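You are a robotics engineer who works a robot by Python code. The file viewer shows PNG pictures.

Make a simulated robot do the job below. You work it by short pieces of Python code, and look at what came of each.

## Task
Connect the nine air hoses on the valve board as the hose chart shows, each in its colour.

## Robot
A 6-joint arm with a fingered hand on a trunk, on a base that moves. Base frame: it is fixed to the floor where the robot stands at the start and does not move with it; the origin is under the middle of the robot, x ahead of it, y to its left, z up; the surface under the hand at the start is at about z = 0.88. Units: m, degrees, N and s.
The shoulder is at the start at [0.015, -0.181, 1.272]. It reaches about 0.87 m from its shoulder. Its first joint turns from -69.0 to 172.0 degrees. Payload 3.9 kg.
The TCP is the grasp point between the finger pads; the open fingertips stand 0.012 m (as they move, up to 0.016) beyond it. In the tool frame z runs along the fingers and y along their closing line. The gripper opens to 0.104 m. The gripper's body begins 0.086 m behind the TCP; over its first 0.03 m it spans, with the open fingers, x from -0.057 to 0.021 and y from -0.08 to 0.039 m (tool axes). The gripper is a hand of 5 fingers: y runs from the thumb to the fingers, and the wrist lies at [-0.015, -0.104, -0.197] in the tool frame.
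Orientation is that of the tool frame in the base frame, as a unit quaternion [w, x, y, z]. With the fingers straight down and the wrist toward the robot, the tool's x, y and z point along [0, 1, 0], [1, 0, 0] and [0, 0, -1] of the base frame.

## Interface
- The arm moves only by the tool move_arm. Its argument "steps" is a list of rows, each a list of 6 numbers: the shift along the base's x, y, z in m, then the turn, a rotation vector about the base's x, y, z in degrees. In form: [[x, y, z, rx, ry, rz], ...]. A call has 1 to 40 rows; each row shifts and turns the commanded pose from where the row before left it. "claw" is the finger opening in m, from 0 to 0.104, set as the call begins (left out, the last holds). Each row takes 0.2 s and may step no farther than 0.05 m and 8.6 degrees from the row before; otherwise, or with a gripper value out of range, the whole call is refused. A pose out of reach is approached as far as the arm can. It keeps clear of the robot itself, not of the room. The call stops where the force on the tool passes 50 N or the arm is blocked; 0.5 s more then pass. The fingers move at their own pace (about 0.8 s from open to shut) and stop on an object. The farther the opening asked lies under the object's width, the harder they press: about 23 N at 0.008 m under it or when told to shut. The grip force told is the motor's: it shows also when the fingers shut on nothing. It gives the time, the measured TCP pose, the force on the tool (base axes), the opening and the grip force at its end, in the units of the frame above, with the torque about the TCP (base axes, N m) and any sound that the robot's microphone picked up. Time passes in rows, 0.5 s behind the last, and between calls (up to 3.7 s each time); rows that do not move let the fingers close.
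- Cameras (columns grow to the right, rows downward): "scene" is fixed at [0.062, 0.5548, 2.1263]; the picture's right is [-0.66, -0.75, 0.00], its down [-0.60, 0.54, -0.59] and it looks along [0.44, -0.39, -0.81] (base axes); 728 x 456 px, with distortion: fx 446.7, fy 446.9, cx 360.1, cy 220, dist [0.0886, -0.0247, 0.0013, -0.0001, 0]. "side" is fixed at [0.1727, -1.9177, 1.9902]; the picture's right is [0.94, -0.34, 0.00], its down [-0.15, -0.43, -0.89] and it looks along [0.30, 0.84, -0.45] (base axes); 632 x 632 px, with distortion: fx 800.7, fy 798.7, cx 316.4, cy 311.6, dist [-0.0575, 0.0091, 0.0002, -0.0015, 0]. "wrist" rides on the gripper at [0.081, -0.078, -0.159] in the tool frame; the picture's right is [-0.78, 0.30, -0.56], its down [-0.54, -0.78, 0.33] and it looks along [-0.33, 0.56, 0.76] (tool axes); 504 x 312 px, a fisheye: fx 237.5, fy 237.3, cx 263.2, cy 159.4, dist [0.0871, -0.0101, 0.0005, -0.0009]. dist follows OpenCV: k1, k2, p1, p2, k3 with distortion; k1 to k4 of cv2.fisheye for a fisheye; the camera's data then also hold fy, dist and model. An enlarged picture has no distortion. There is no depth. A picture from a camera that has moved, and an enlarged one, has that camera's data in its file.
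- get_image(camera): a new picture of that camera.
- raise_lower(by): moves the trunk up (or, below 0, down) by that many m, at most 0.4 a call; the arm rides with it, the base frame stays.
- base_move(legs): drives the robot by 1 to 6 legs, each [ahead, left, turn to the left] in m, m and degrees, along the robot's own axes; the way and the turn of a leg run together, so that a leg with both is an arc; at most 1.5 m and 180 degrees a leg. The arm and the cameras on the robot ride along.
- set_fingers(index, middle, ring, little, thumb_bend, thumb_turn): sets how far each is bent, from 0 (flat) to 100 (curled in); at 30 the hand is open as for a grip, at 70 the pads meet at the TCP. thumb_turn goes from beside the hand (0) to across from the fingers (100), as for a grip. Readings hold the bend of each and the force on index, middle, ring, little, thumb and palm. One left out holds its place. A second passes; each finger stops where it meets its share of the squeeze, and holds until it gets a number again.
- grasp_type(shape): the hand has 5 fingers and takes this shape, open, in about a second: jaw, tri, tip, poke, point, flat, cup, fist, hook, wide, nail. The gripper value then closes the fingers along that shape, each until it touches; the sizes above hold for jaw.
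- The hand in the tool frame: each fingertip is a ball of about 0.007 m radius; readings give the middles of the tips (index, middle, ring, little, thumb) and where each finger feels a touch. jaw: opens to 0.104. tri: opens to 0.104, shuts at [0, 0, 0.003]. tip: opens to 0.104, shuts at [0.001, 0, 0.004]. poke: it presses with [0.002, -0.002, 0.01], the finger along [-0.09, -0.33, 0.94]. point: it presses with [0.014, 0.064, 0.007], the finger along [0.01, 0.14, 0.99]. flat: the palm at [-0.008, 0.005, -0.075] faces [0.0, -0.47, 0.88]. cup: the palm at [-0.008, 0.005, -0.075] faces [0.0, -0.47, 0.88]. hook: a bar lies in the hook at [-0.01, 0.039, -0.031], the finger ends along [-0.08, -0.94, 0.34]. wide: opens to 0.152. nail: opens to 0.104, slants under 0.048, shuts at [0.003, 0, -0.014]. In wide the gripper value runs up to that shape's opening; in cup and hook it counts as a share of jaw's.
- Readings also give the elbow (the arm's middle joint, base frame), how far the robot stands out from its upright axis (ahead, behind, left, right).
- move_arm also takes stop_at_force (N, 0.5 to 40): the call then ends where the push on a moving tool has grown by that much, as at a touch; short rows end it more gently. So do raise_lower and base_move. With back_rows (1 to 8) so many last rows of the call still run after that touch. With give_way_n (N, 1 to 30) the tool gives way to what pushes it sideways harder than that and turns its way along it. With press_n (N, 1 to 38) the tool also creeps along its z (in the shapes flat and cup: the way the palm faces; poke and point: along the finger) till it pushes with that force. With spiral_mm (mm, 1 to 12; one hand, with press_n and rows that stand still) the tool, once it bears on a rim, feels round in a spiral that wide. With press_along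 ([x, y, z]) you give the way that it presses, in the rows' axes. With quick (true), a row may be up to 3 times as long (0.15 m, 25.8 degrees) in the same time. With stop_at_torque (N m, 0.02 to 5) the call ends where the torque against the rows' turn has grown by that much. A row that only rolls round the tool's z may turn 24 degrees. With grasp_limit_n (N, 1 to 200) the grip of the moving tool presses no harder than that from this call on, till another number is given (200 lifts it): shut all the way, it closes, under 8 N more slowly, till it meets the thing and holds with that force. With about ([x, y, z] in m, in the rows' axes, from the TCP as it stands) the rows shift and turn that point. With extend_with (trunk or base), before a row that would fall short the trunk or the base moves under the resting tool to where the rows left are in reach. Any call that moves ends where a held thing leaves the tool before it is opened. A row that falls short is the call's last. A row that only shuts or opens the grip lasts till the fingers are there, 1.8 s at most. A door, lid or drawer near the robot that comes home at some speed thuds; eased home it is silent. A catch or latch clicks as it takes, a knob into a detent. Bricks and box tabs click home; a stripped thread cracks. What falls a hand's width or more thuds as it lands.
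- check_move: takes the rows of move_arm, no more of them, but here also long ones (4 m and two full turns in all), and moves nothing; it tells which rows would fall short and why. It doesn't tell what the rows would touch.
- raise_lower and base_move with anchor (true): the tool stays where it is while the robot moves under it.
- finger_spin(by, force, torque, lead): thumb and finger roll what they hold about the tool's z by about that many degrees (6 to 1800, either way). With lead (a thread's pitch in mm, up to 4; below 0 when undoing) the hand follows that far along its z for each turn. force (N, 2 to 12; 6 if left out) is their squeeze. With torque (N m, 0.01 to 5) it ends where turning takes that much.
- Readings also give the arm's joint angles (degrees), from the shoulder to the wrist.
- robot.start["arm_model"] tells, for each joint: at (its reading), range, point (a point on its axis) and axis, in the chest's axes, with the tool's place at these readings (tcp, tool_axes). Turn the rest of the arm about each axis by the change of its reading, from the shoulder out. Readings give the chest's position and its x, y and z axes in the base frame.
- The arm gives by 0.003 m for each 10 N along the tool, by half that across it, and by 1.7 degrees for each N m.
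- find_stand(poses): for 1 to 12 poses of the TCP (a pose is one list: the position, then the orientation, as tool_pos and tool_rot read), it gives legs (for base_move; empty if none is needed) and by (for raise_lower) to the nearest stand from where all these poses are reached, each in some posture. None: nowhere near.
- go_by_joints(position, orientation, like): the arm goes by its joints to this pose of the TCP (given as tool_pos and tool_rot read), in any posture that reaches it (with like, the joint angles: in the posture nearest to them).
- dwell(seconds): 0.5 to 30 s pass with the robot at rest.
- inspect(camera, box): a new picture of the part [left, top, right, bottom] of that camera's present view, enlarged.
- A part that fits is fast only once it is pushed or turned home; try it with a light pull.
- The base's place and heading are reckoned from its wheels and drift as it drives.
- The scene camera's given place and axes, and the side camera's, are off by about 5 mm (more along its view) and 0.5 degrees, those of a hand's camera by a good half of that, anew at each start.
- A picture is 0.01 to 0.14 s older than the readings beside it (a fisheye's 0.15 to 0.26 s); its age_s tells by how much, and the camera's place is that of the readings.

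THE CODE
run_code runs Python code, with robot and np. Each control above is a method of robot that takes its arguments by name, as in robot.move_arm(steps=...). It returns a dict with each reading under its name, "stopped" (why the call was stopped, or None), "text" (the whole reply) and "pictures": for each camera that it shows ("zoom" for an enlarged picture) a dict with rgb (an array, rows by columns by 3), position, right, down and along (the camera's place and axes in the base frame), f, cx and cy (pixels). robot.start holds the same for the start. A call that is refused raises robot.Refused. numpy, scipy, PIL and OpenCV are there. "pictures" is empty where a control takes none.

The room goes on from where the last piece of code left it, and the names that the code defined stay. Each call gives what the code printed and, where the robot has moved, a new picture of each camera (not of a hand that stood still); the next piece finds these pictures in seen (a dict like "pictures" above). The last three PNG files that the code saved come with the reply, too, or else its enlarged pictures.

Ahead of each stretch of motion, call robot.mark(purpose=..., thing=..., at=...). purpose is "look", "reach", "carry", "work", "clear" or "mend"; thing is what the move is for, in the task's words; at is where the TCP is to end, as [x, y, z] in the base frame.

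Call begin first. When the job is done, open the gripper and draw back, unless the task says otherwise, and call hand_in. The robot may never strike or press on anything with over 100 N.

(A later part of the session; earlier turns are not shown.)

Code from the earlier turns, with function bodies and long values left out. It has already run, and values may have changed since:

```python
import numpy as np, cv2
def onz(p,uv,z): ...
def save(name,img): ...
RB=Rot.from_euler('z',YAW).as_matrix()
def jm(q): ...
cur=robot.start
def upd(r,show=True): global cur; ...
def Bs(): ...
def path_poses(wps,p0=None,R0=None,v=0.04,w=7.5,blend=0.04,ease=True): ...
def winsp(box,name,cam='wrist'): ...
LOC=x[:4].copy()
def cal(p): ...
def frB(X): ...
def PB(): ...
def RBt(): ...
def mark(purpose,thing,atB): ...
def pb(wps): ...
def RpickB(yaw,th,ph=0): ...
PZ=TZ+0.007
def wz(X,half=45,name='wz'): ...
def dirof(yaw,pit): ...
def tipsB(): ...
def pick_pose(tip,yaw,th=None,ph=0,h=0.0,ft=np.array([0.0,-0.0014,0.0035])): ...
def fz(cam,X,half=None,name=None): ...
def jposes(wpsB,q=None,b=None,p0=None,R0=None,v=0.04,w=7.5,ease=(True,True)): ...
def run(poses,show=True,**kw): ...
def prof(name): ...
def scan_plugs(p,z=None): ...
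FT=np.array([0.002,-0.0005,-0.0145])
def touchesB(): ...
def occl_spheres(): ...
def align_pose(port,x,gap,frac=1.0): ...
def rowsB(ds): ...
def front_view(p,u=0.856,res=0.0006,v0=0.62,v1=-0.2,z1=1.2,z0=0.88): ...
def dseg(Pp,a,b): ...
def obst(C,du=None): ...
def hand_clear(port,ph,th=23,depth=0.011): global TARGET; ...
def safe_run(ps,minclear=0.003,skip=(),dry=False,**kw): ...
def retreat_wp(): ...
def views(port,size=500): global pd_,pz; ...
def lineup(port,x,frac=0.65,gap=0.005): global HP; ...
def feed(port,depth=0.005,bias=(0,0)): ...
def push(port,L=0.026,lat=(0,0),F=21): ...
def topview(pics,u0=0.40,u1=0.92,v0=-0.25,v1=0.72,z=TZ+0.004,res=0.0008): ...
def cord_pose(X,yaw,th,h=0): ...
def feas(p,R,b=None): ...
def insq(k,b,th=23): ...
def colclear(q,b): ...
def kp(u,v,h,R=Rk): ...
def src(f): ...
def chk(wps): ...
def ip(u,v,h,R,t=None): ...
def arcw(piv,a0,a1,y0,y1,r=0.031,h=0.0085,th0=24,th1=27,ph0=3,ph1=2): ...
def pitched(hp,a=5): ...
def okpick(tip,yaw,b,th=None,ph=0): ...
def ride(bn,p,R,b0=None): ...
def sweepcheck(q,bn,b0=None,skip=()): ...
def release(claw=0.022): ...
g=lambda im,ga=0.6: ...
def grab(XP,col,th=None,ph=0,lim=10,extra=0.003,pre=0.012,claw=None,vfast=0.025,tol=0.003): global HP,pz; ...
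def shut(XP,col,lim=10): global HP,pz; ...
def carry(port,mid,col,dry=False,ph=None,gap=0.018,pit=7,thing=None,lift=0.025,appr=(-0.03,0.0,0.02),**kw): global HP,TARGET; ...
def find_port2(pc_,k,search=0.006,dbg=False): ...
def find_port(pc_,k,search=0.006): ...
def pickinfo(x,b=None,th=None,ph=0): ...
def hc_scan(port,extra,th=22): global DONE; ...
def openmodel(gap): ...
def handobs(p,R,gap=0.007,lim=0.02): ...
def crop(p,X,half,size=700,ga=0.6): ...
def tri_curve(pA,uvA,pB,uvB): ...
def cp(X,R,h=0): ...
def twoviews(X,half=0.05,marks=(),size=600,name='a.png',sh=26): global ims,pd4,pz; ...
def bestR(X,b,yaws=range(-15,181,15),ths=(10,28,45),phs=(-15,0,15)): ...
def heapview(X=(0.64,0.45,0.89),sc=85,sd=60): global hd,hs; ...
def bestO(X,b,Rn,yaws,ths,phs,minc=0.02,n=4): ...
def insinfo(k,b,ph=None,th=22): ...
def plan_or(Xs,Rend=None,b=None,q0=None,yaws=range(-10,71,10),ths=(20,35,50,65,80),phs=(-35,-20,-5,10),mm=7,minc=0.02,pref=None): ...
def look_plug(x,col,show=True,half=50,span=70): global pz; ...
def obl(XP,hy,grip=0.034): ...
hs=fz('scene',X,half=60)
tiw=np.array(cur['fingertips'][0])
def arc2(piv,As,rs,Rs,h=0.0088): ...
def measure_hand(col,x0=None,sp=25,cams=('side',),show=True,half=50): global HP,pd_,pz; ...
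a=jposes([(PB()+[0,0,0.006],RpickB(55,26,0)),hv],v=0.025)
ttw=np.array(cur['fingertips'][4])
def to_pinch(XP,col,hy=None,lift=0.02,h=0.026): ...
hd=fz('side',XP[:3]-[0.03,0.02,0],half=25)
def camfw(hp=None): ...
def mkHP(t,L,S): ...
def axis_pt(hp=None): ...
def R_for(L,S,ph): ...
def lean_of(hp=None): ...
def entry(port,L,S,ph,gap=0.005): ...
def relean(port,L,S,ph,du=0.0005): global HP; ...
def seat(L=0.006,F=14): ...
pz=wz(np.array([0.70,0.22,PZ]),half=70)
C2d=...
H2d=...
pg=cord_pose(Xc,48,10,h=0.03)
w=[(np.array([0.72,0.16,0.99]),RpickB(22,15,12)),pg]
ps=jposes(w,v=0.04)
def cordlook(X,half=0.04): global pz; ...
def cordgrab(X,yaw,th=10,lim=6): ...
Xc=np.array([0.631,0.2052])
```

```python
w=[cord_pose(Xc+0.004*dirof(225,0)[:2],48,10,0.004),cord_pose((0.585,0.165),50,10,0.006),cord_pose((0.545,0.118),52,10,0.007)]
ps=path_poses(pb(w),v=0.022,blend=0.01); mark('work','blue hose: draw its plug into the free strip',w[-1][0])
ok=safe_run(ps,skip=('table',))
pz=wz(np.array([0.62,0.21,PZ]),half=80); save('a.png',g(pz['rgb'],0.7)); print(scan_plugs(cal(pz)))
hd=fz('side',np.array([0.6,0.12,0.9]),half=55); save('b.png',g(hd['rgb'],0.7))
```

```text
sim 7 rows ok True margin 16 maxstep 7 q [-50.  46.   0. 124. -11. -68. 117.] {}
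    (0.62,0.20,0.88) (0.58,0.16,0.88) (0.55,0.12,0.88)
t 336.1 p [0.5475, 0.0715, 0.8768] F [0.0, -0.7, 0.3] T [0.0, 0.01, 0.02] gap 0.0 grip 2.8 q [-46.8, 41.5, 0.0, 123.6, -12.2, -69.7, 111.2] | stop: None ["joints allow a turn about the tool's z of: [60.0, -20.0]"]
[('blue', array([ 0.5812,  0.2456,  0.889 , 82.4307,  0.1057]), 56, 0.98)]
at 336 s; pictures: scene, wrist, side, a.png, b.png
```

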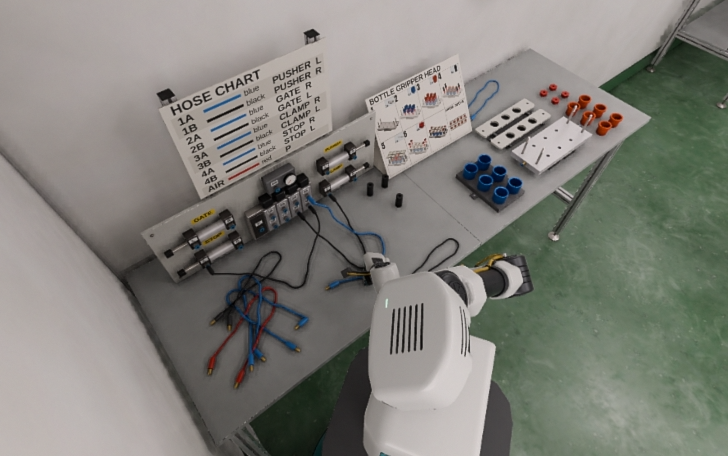

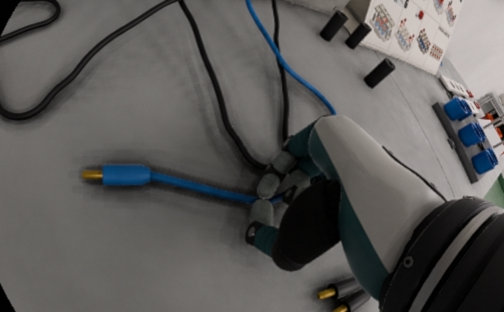

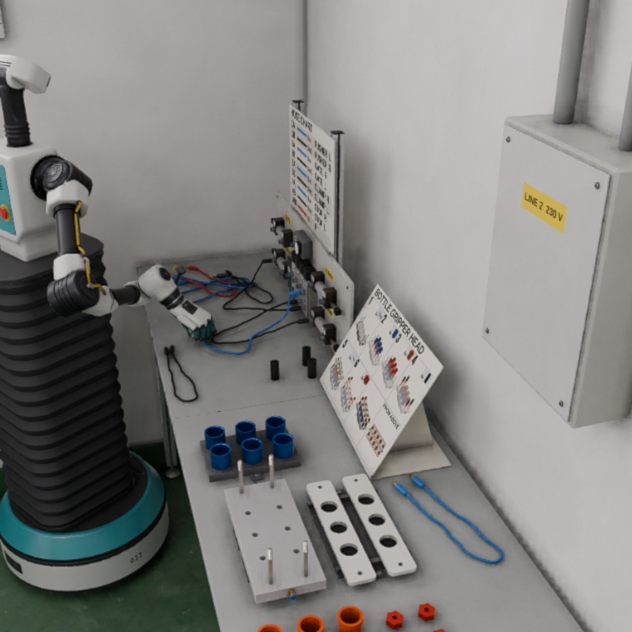

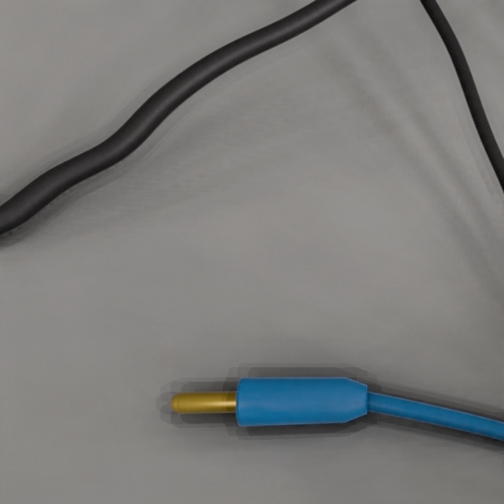

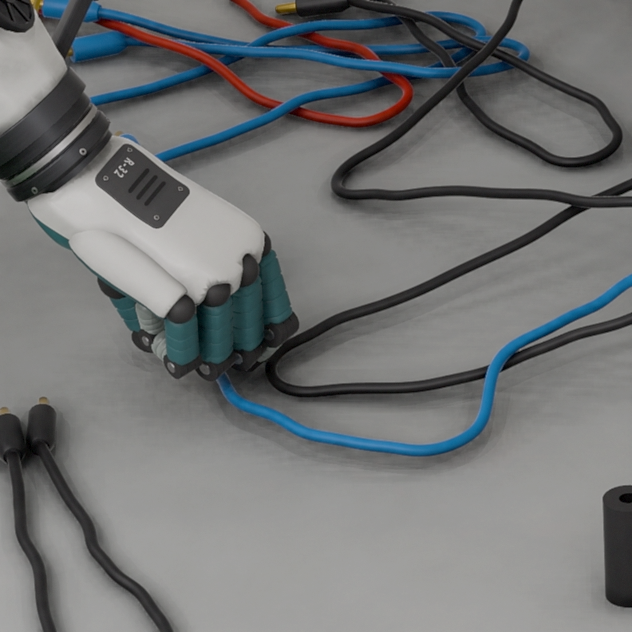

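```python
XP=np.array([0.5812,0.2456,PZ,82.4,0]); print([(y,okpick(obl(XP,y)[:3],y,Bs())) for y in (65,75,82,90)])
mark('reach','other end of the blue hose',pick_pose(XP[:3],78,ft=FT)[0])
upd(robot.move_arm(steps=rowsB([[0,0,-0.002]]),claw=0.024,grasp_limit_n=10),False)
XG=obl(XP,78,0.036); pg=pick_pose(XG[:3],78,h=0.028,ft=FT)
ps=jposes([(PB()+[0,0,0.022],RBt()),pg],v=0.03); ok=safe_run(ps,skip=('table',))
XP=look_plug(XP,'blue',half=60)
```

```text
[(65, (27, 82, 117)), (75, (24, 109, 116)), (82, (22, 129, 114)), (90, (20, 151, 113))]
  sim 7 rows ok True margin 12 maxstep 7 q [-50.  53.   0. 119. -17. -35. 119.] {}
    (0.55,0.12,0.89) (0.56,0.17,0.90) (0.58,0.21,0.90)
t 338.7 p [0.569, 0.1277, 0.8973] F [0.3, -0.6, -0.3] T [-0.04, -0.01, -0.02] gap 0.0239 grip 0.0 q [-49.3, 48.6, 0.0, 125.0, -10.4, -53.8, 114.3] | stop: stopped in row 6: the held thing left the tool; the commanded pose is now the measured one ["joints allow a turn about the tool's z of: [90.0, -20.0]", 'stopped in row 6: the held thing left the tool; the commanded pose is now the measured one']
Traceback (most recent call last):
  File "code210", line 6, in <module>
    XP=look_plug(XP,'blue',half=60)
  File "code167", line 10, in look_plug
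    x0=np.r_[X+0.0075*dirof(yaw,0),yaw,0]; xp,n=fit_plug([pc_],x0,col,table_prior(x0))
                                                ~~~~~~~~^^^^^^^^^^^^^^^^^^^^^^^^^^^^^^
  File "code50", line 43, in fit_plug
    s=least_squares(res,x,x_scale=[0.001,0.001,0.001,2,2]); x=s.x
ValueError: Initial guess is outside of provided bounds
at 339 s; pictures: scene, wrist, side, 596_zoom.png
```

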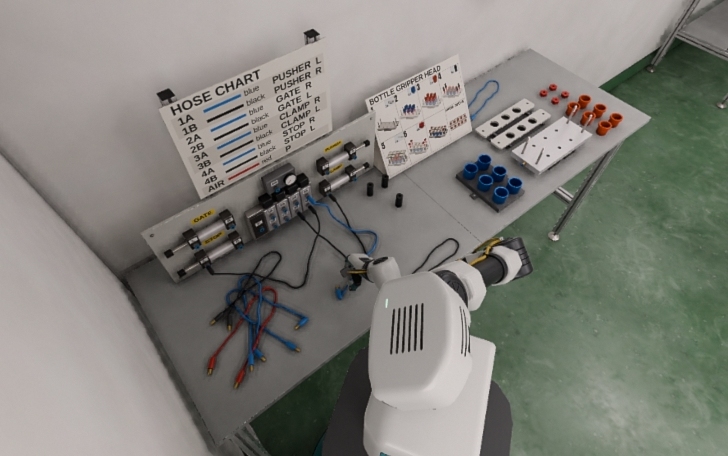

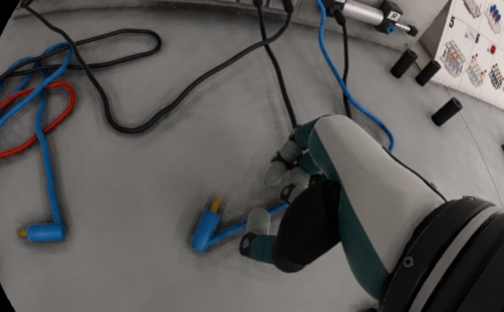

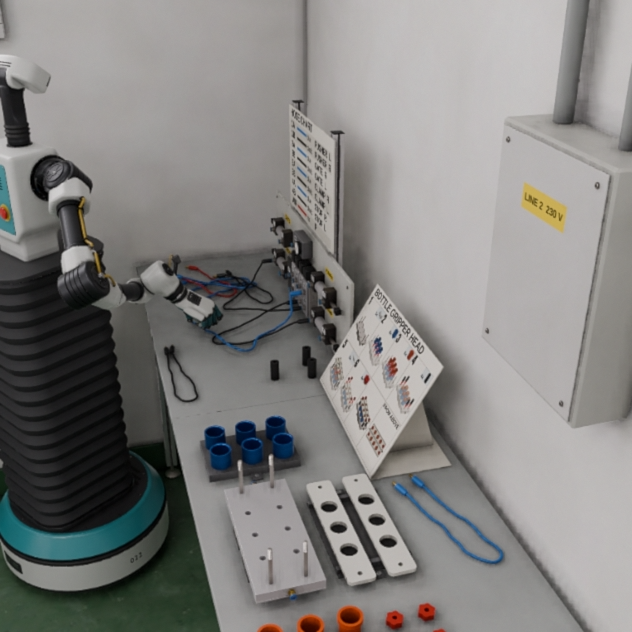

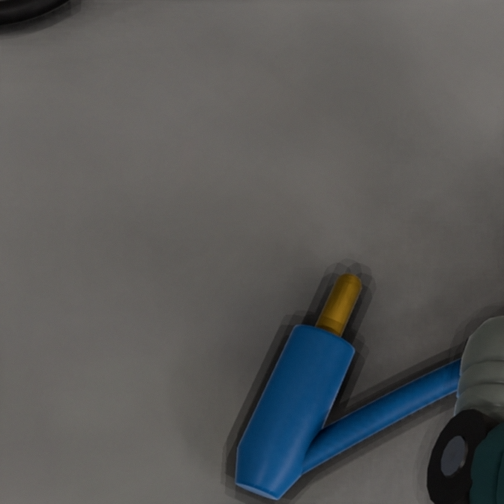

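```python
pz=winsp([160,140,320,300],'wz'); pz['loc']=LOC.copy(); print(scan_plugs(cal(pz)))
heapview((0.58,0.16,0.9),sc=70,sd=55)
save('c.png',topview([cal(hs),cal(pz)],u0=0.44,u1=0.74,v0=-0.02,v1=0.40,res=0.0005)); print(tipsB().round(3))
```

```text
[('blue', array([  0.5682,   0.2058,   0.889 , 336.2904,   0.037 ]), 47, 0.97)]
[[0.58  0.164 0.912]
 [0.549 0.154 0.94 ]
 [0.54  0.138 0.944]
 [0.533 0.127 0.947]
 [0.544 0.182 0.916]]
at 339 s; pictures: a.png, b.png, c.png
```

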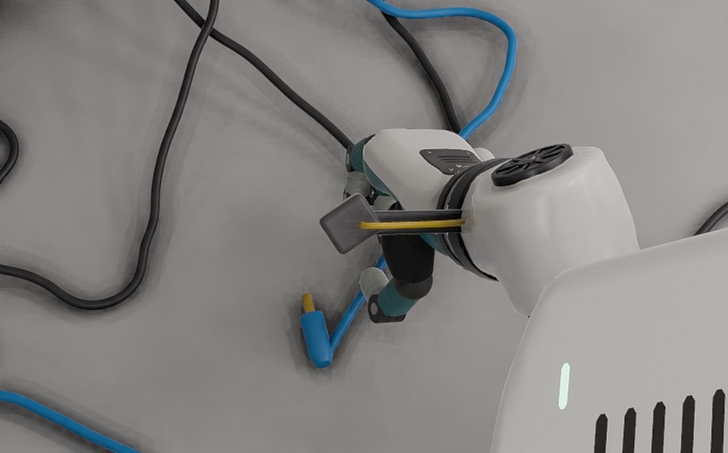

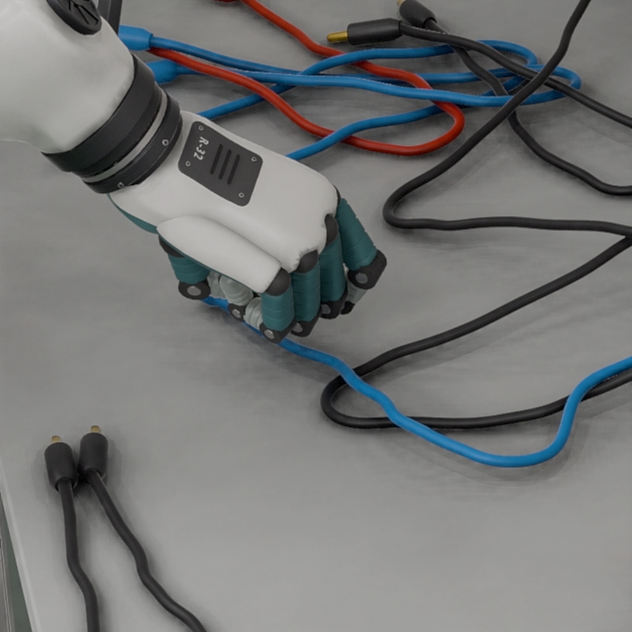

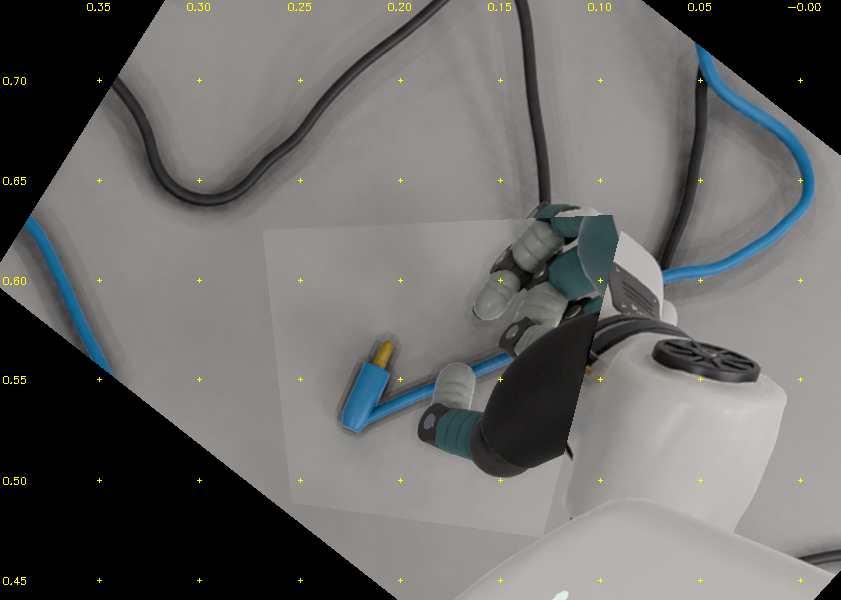

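```python
XP=np.array([0.5682,0.2058,PZ,-23.7,0]); piv=XP[:3]-0.047*dirof(XP[3],0)
print([(y,okpick(piv+0.047*dirof(y,0),y,Bs())) for y in (70,80,90,100,110,120)])
def sweep_wps(piv,a0,a1,y0,y1,finger=0,r0=0.033,r1=0.0285,th=(18,22),h=0.009,step=14):
    n=int(np.ceil(abs(a1-a0)/step))+1; out=[]; t=tiw if finger==0 else ttw
    for s in np.linspace(0,1,n):
        a=a0+(a1-a0)*s; r=np.interp(abs(a-a0),[0,25],[r0,r1]); R_=RpickB(y0+(y1-y0)*s,th[0]+(th[1]-th[0])*s,7 if finger==0 else -6)
        out.append(ip(*(piv+r*dirof(a,0))[:2],h,R_,t))
    return out
tiw=np.array([-0.0006,0.0485,0.004])
for y0,y1 in ((50,65),(60,80),(70,85)):
    w=sweep_wps(piv,-49,70,y0,y1); print(y0,y1,[(lambda q:None if q is None else (round(jm(q)),round(colclear(q,Bs())*1000)))(feas(*x)) for x in (w[0],w[4],w[-1])])
```

```text
[(70, (22, 41, 122)), (80, (20, 67, 121)), (90, (18, 92, 120)), (100, (16, 116, 119)), (110, (15, 135, 118)), (120, (14, 149, 119))]
50 65 [(12, 4), (12, -1), (10, -16)]
60 80 [(11, 18), (11, 22), (9, 21)]
70 85 [(11, 46), (11, 44), (10, 38)]
at 339 s; pictures: none, as the robot has not moved
```

```python
w=sweep_wps(piv,-49,70,62,78); hv=(w[0][0]+[0,0,0.022],w[0][1])
mark('mend','blue hose plug: swing it into line with its cord',w[-1][0])
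a=jposes([(PB()+[0,0,0.012],RBt()),hv],v=0.025); ok=safe_run(a,skip=('table',),claw=0.083)
XP=look_plug(XP,'blue',half=60); tiw=np.array(cur['fingertips'][0]); print(tiw,tipsB()[[0,4]].round(4))
```

```text
Traceback (most recent call last):
  File "code213", line 3, in <module>
    a=jposes([(PB()+[0,0,0.012],RBt()),hv],v=0.025); ok=safe_run(a,skip=('table',),claw=0.083)
  File "code57", line 14, in jposes
    Rl=Rl if R is None else R; qs.append(keyq(Rl,p,b,qs[-1]))
                                         ~~~~^^^^^^^^^^^^^^^
  File "code57", line 7, in keyq
    if not ok: raise RuntimeError('no IK at %s'%toB(p))
               ^^^^^^^^^^^^^^^^^^^^^^^^^^^^^^^^^^^^^^^^
RuntimeError: no IK at [0.5623 0.1758 0.9115]
at 339 s; pictures: none, as the robot has not moved
```

```python
X0=piv+0.033*dirof(-49,0); X1=piv+0.0285*dirof(70,0)
for yaw in (40,50,60,70,80,100,130,160):
    o=[]
    for th in (10,20,30,40):
        R_=RpickB(yaw,th,5); qs=[feas(*ip(X[0],X[1],h,R_,tiw)) for X,h in ((X0,0.028),(X0,0.009),(X1,0.009),(X1,0.028))]
        o.append((th,[None if q is None else round(jm(q)) for q in qs]))
    print(yaw,o)
```

```text
40 [(10, [14, 17, 9, 8]), (20, [12, 16, 9, 8]), (30, [13, 16, 10, 8]), (40, [16, 20, 12, 10])]
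50 [(10, [11, 14, 12, 11]), (20, [10, 13, 14, 12]), (30, [11, 15, 15, 12]), (40, [16, 17, 18, 14])]
60 [(10, [8, 12, 14, 11]), (20, [8, 12, 12, 9]), (30, [11, 15, 13, 9]), (40, [9, 11, 17, 13])]
70 [(10, [7, 10, 11, 8]), (20, [9, 12, 10, 7]), (30, [4, 9, 12, 9]), (40, [None, 4, 16, 14])]
80 [(10, [7, 10, 9, 6]), (20, [None, 7, 10, 6]), (30, [None, None, 13, 10]), (40, [None, None, 11, 8])]
100 [(10, [None, None, 9, 6]), (20, [None, None, 11, None]), (30, [None, None, None, None]), (40, [None, None, None, None])]
130 [(10, [None, None, None, None]), (20, [None, None, None, None]), (30, [None, None, None, None]), (40, [None, None, None, None])]
160 [(10, [None, None, None, None]), (20, [None, None, None, None]), (30, [None, None, 32, None]), (40, [31, 39, 43, 40])]
at 339 s; pictures: none, as the robot has not moved
```

```python
w=sweep_wps(piv,-49,66,50,62,th=(24,28)); hv=(w[0][0]+[0,0,0.02],w[0][1])
a=jposes([(PB()+[-0.004,0.004,0.014],RpickB(58,20,2)),hv],v=0.022); ok=safe_run(a,skip=('table',),claw=0.083)
XP=look_plug(XP,'blue',half=60); tiw=np.array(cur['fingertips'][0]); print(tiw,tipsB()[[0,4]].round(4))
```

```text
sim 6 rows ok True margin 9 maxstep 9 q [-40.  15.   0. 135. -19. -71.  98.] {}
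    (0.54,0.20,0.92) (0.51,0.23,0.92)
t 340.3 p [0.5197, 0.186, 0.9198] F [-0.3, 0.1, -0.5] T [0.0, 0.02, 0.03] gap 0.083 grip 0.0 q [-38.1, 11.1, 0.0, 134.9, -19.8, -71.8, 93.1] | stop: None ["joints allow a turn about the tool's z of: [50.0, -50.0]"]
plug [  0.5664   0.2119   0.889  -23.8323   0.0591] [48] moved [-1.8  6.1 -0. ] -0.1 True
[-0.0003  0.048   0.0037] [[0.5456 0.2007 0.9127]
 [0.4717 0.2624 0.9251]]
at 340 s; pictures: scene, wrist, side, o1.png
```

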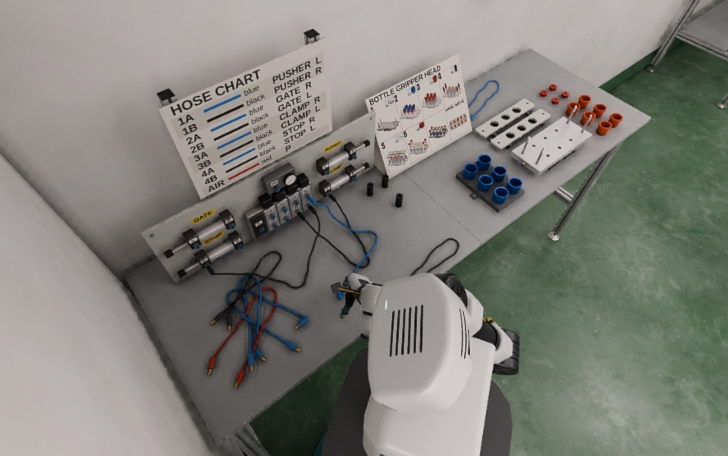

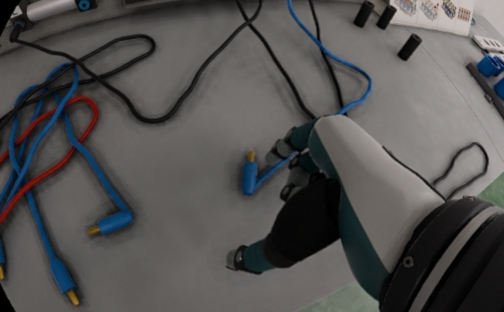

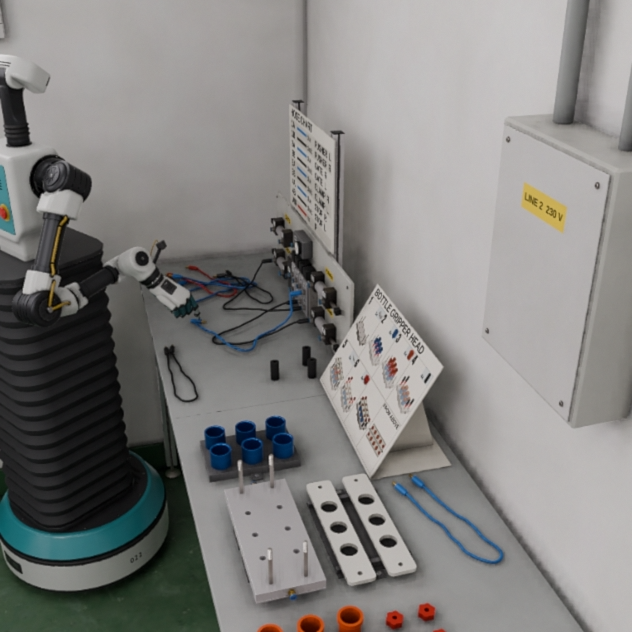

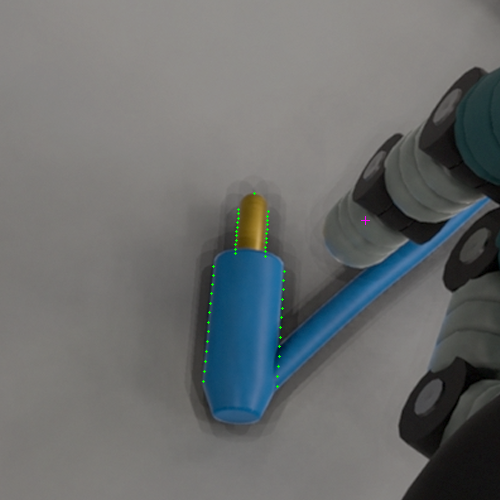

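```python
XP=look_plug(XP,'blue',half=60); piv=XP[:3]-0.047*dirof(XP[3],0)
w=sweep_wps(piv,XP[3]-25,66,50,62,th=(24,28),h=0.0095)
ps=path_poses(pb([w[0]]),v=0.008,ease=False)+[(frB(p),RB@R) for p,R in w[1:]]
ok=safe_run(ps,skip=('table',),stop_at_force=4); print(tipsB()[[0,4]].round(4),touchesB())
XP=look_plug(np.r_[piv+0.047*dirof(90,0),90,0],'blue',half=60)
```

```text
plug [  0.5662   0.212    0.889  -23.8387   0.0696] [48] moved [-0.2  0.1 -0. ] -0.0 True
  sim 12 rows ok True margin 10 maxstep 2 q [-39.   4.   0. 132. -17. -58.  81.] {}
    (0.51,0.24,0.90) (0.51,0.25,0.90) (0.51,0.27,0.90) (0.49,0.28,0.90)
t 342.0 p [0.5202, 0.1916, 0.9004] F [0.5, -0.3, 1.5] T [-0.1, -0.07, -0.01] gap 0.0827 grip 0.0 q [-37.4, 8.5, 0.0, 131.3, -21.5, -68.4, 92.3] | stop: stopped in row 4: the force on the tool changed by as much as was asked; the commanded pose now lies on the row's line, as far along as the tool got ["joints allow a turn about the tool's z of: [50.0, -50.0]", "stopped in row 4: the force on the tool changed by as much as was asked; the commanded pose now lies on the row's line, as far along as the tool got"]
[[0.5457 0.2063 0.8935]
 [0.4717 0.2681 0.9056]] []
Traceback (most recent call last):
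  File "code216", line 5, in <module>
    XP=look_plug(np.r_[piv+0.047*dirof(90,0),90,0],'blue',half=60)
  File "code167", line 10, in look_plug
    x0=np.r_[X+0.0075*dirof(yaw,0),yaw,0]; xp,n=fit_plug([pc_],x0,col,table_prior(x0))
                                                ~~~~~~~~^^^^^^^^^^^^^^^^^^^^^^^^^^^^^^
  File "code50", line 43, in fit_plug
    s=least_squares(res,x,x_scale=[0.001,0.001,0.001,2,2]); x=s.x
ValueError: Initial guess is outside of provided bounds
at 342 s; pictures: scene, wrist, side, o1.png
```

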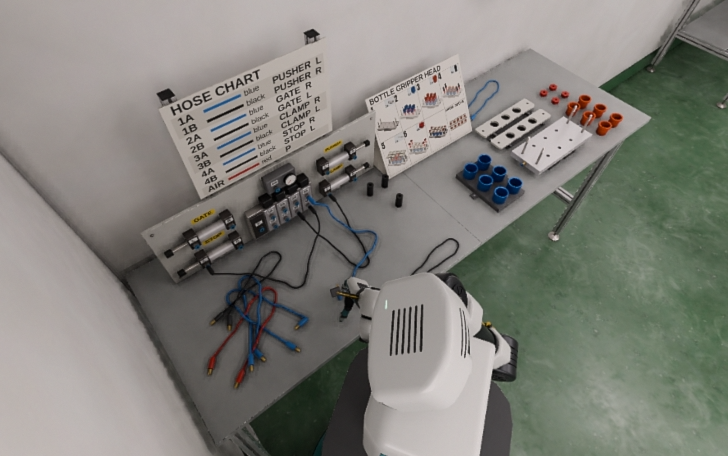

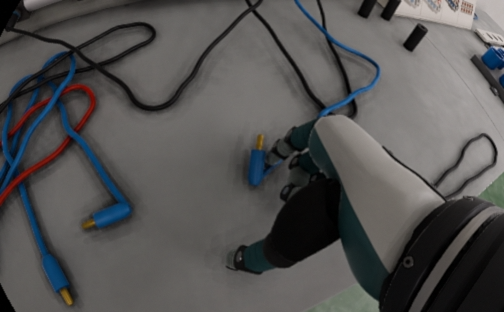

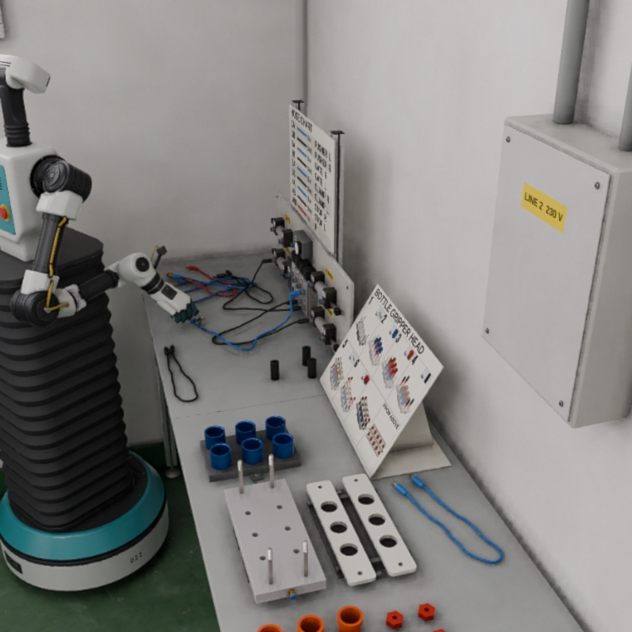

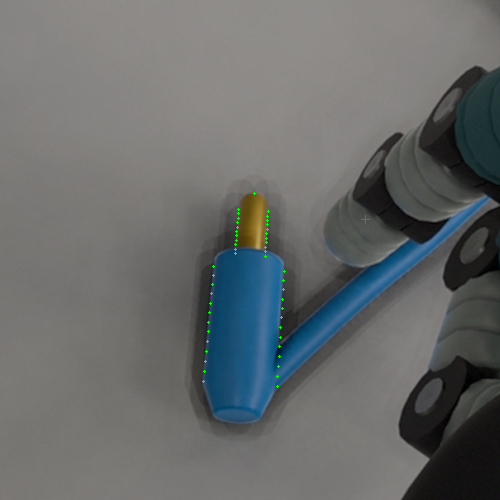

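```python
exec(src(look_plug).replace("sc=np.array(sc); yaw=","sc=np.array(sc)\n    if sc[:,0].max()<0.3: print('plug not found'); save('o1.png',g(pz['rgb'],0.7)); return x\n    yaw="))
w=sweep_wps(piv,XP[3]-25,66,50,62,th=(24,28),h=0.0095)
w=[(p+[0,0,dz],R) for (p,R),dz in zip(w,[0.003,0.003,0.0015]+[0]*20)]
ps=[(frB(p),RB@R) for p,R in w[1:]]
ok=safe_run(ps,skip=('table',),stop_at_force=5); print(tipsB()[[0,4]].round(4),touchesB())
XP=look_plug(np.r_[piv+0.047*dirof(90,0),90,0],'blue',half=60)
```

```text
sim 9 rows ok True margin 12 maxstep 2 q [-39.   4.   0. 132. -17. -58.  81.] {}
    (0.51,0.25,0.90) (0.51,0.27,0.90) (0.49,0.28,0.90)
t 344.8 p [0.5072, 0.2342, 0.8972] F [0.3, 0.3, 0.3] T [0.0, -0.02, -0.03] gap 0.0839 grip 0.1 q [-38.5, 1.7, 0.0, 131.9, -18.0, -58.5, 78.2] | stop: None ["joints allow a turn about the tool's z of: [0.0, -70.0]"]
[[0.5357 0.2562 0.8906]
 [0.4497 0.3016 0.9026]] []
plug [  0.5169   0.2746   0.889  162.2386  -0.    ] [1] moved [-6.3 -3.4  0. ] 72.2 False
at 345 s; pictures: scene, wrist, side, o1.png
```

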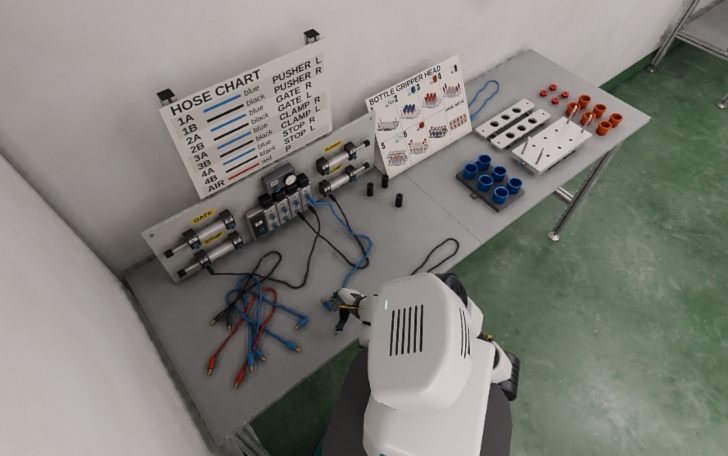

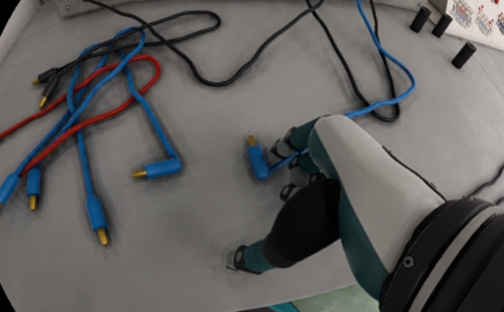

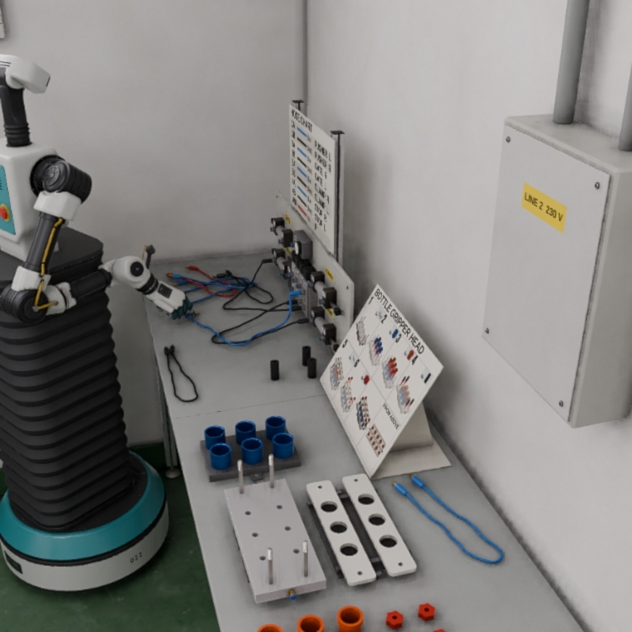

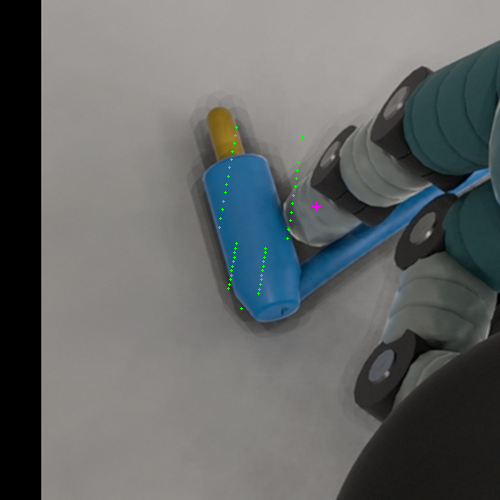

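```python
XP=look_plug(np.array([0.562,0.272,PZ,7,0]),'blue',half=60)
c=XP[:3]-0.037*dirof(XP[3],0); y=XP[3]
def pt(al,lat,yaw=None): yaw=y if yaw is None else yaw; return c+al*dirof(yaw,0)+lat*dirof(yaw+90,0)
Rn=RBt(); ti_=np.array(cur['fingertips'][0])
w=[ip(*pt(0.02,-0.017)[:2],0.0095,Rn,ti_),ip(*pt(0.032,-0.014)[:2],0.0095,Rn,ti_)]+[ip(*pt(0.032,-0.0095,y+a)[:2],0.0095,Rn,ti_) for a in (5,20,35,50)]
ps=[(frB(p),RB@R) for p,R in w]; ok=safe_run(ps,skip=('table',),stop_at_force=5); print(tipsB()[[0,4]].round(4),touchesB())
XP=look_plug(np.r_[pt(0.037,0,y+50),y+50,0],'blue',half=60)
```

```text
plug [0.5613 0.2725 0.889  5.6741 0.091 ] [50] moved [-0.7  0.5 -0. ] -1.3 True
  sim 6 rows ok True margin 12 maxstep 3 q [-32.  -4.   0. 130. -20. -61.  73.] {}
    (0.51,0.29,0.90) (0.51,0.31,0.90)
NOT RUN True {} would fall short: row 5, 6 (row 5: the arm would meet the robot's body; short by 0.006 m and 0.0 degrees; no clear posture reaches the last pose from here; it does with the base 0.071 m ahead and 0.071 to the left; it does with the tool turned by [8.0, 11.0, 7.0] degrees about the base axes; with extend_with the robot looks for a place from which the rows are in reach)
[[0.5357 0.2562 0.8906]
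 [0.4497 0.3016 0.9026]] []
plug [0.5613 0.2725 0.889  5.7258 0.0705] [50] moved [ 15.9 -26.9   0. ] -49.9 True
at 345 s; pictures: scene, wrist, side, o1.png
```

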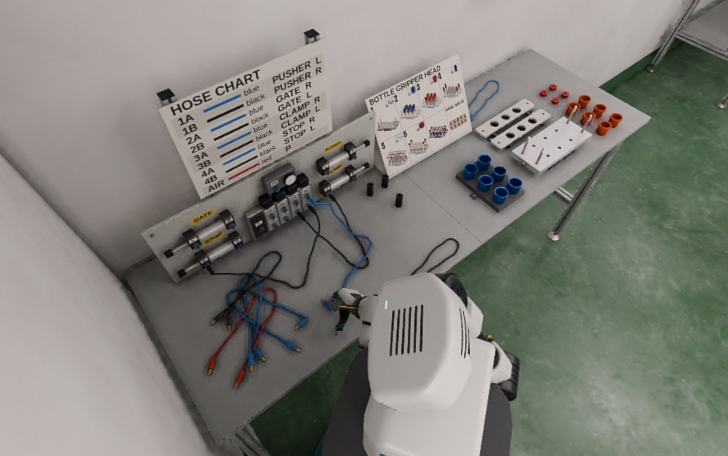

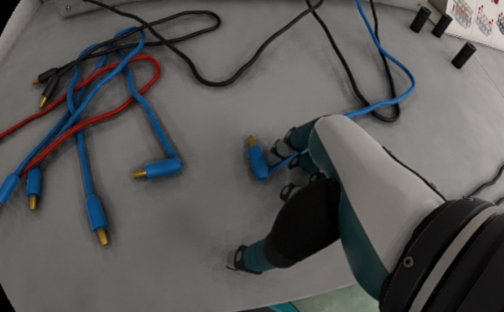

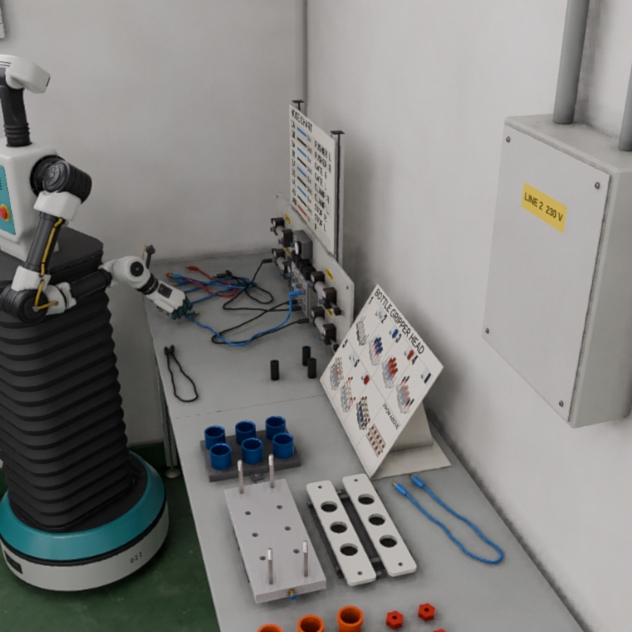

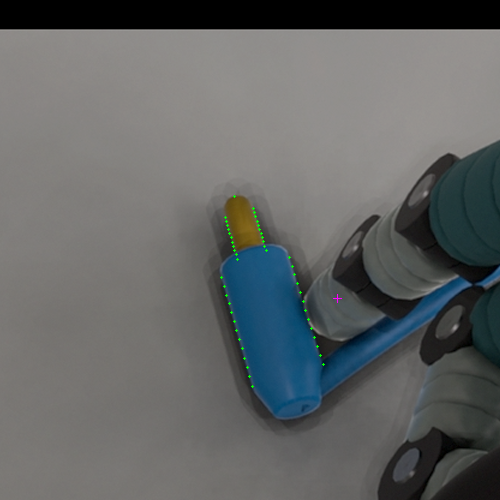

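```python
pts=[pt(0.02,-0.017),pt(0.032,-0.014)]+[pt(0.032,-0.0095,y+a) for a in (5,20,35,50)]
w=[ip(X[0],X[1],0.0095,RpickB(yw,28,7),ti_) for X,yw in zip(pts,(65,69,73,78,83,88))]
ps=[(frB(p),RB@R) for p,R in w]; ok=safe_run(ps,skip=('table',),stop_at_force=5); print(tipsB()[[0,4]].round(4),touchesB())
XP=look_plug(np.r_[pt(0.037,0,y+50),y+50,0],'blue',half=60)
```

```text
sim 6 rows ok True margin 12 maxstep 5 q [-41.  27.   0. 132.   6. -49.  69.] {}
    (0.51,0.28,0.90) (0.50,0.29,0.90)
t 347.1 p [0.5178, 0.2455, 0.8988] F [0.8, -0.6, -0.9] T [0.02, -0.03, -0.01] gap 0.0839 grip 0.1 q [-39.7, 24.1, 0.0, 132.2, 6.9, -52.1, 65.8] | stop: None ["joints allow a turn about the tool's z of: [70.0, -50.0]"]
[[0.5501 0.2898 0.892 ]
 [0.453  0.2922 0.9044]] []
plug [ 0.5382  0.3076  0.889  80.4921  0.1184] [53] moved [-7.2  8.2  0. ] 24.8 True
at 347 s; pictures: scene, wrist, side, o1.png
```

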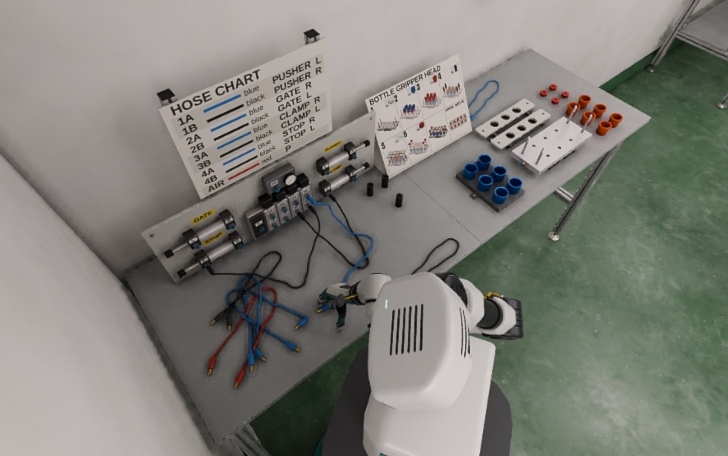

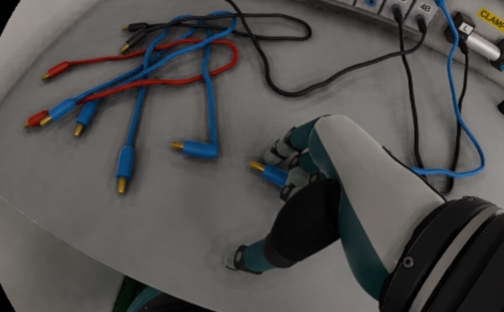

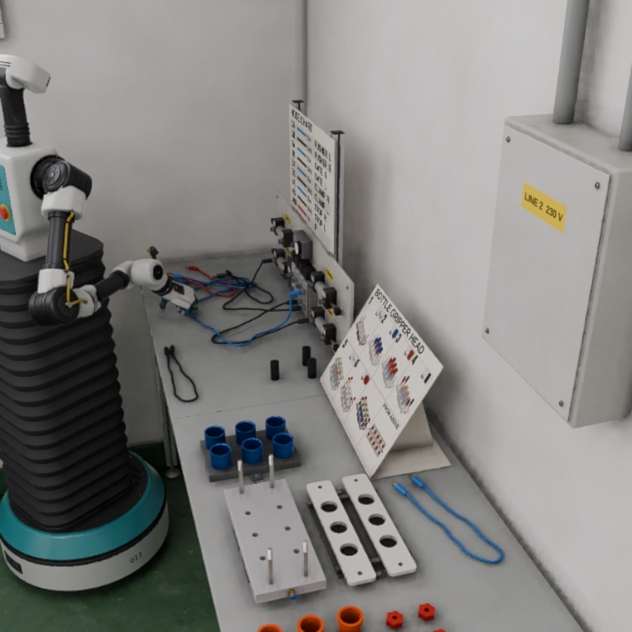

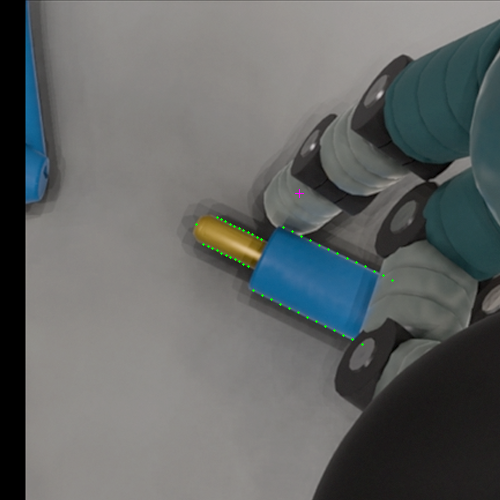

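```python
d=dirof(172,0); upd(robot.move_arm(steps=rowsB([d*0.004,d*0.004,[0,0,0.008],[0,0,0.01]])),False)
XP=look_plug(np.r_[XP[:3]+d*0.012,100,0],'blue',half=60)
hy=XP[3]+3; XG=obl(XP,hy,0.036); print(okpick(XG[:3],hy,Bs()))
pg=pick_pose(XG[:3],hy,h=0.024,ft=FT); mark('reach','other end of the blue hose',pick_pose(XG[:3],hy,ft=FT)[0])
ok=safe_run(jposes([pg],v=0.02),skip=('table',),claw=0.024)
XP=look_plug(XP,'blue')
```

```text
plug [  0.5243   0.3057   0.889  102.3719   0.0697] [52] moved [-2.  -3.6  0. ] 2.4 True
(22, 93, 122)
  sim 4 rows ok True margin 10 maxstep 8 q [-45.  47.   0. 125.  14. -28.  66.] {}
    (0.50,0.29,0.91) (0.53,0.28,0.90)
t 349.9 p [0.5479, 0.2299, 0.8965] F [0.7, 0.0, -1.0] T [0.0, 0.0, 0.0] gap 0.0268 grip 0.0 q [-42.5, 43.0, 0.0, 125.5, 17.8, -32.0, 59.5] | stop: None ["joints allow a turn about the tool's z of: [90.0, -20.0]"]
plug [  0.5242   0.3062   0.889  102.0504   0.071 ] [49] moved [-0.1  0.5 -0. ] -0.3 True
at 350 s; pictures: scene, wrist, side, o1.png
```

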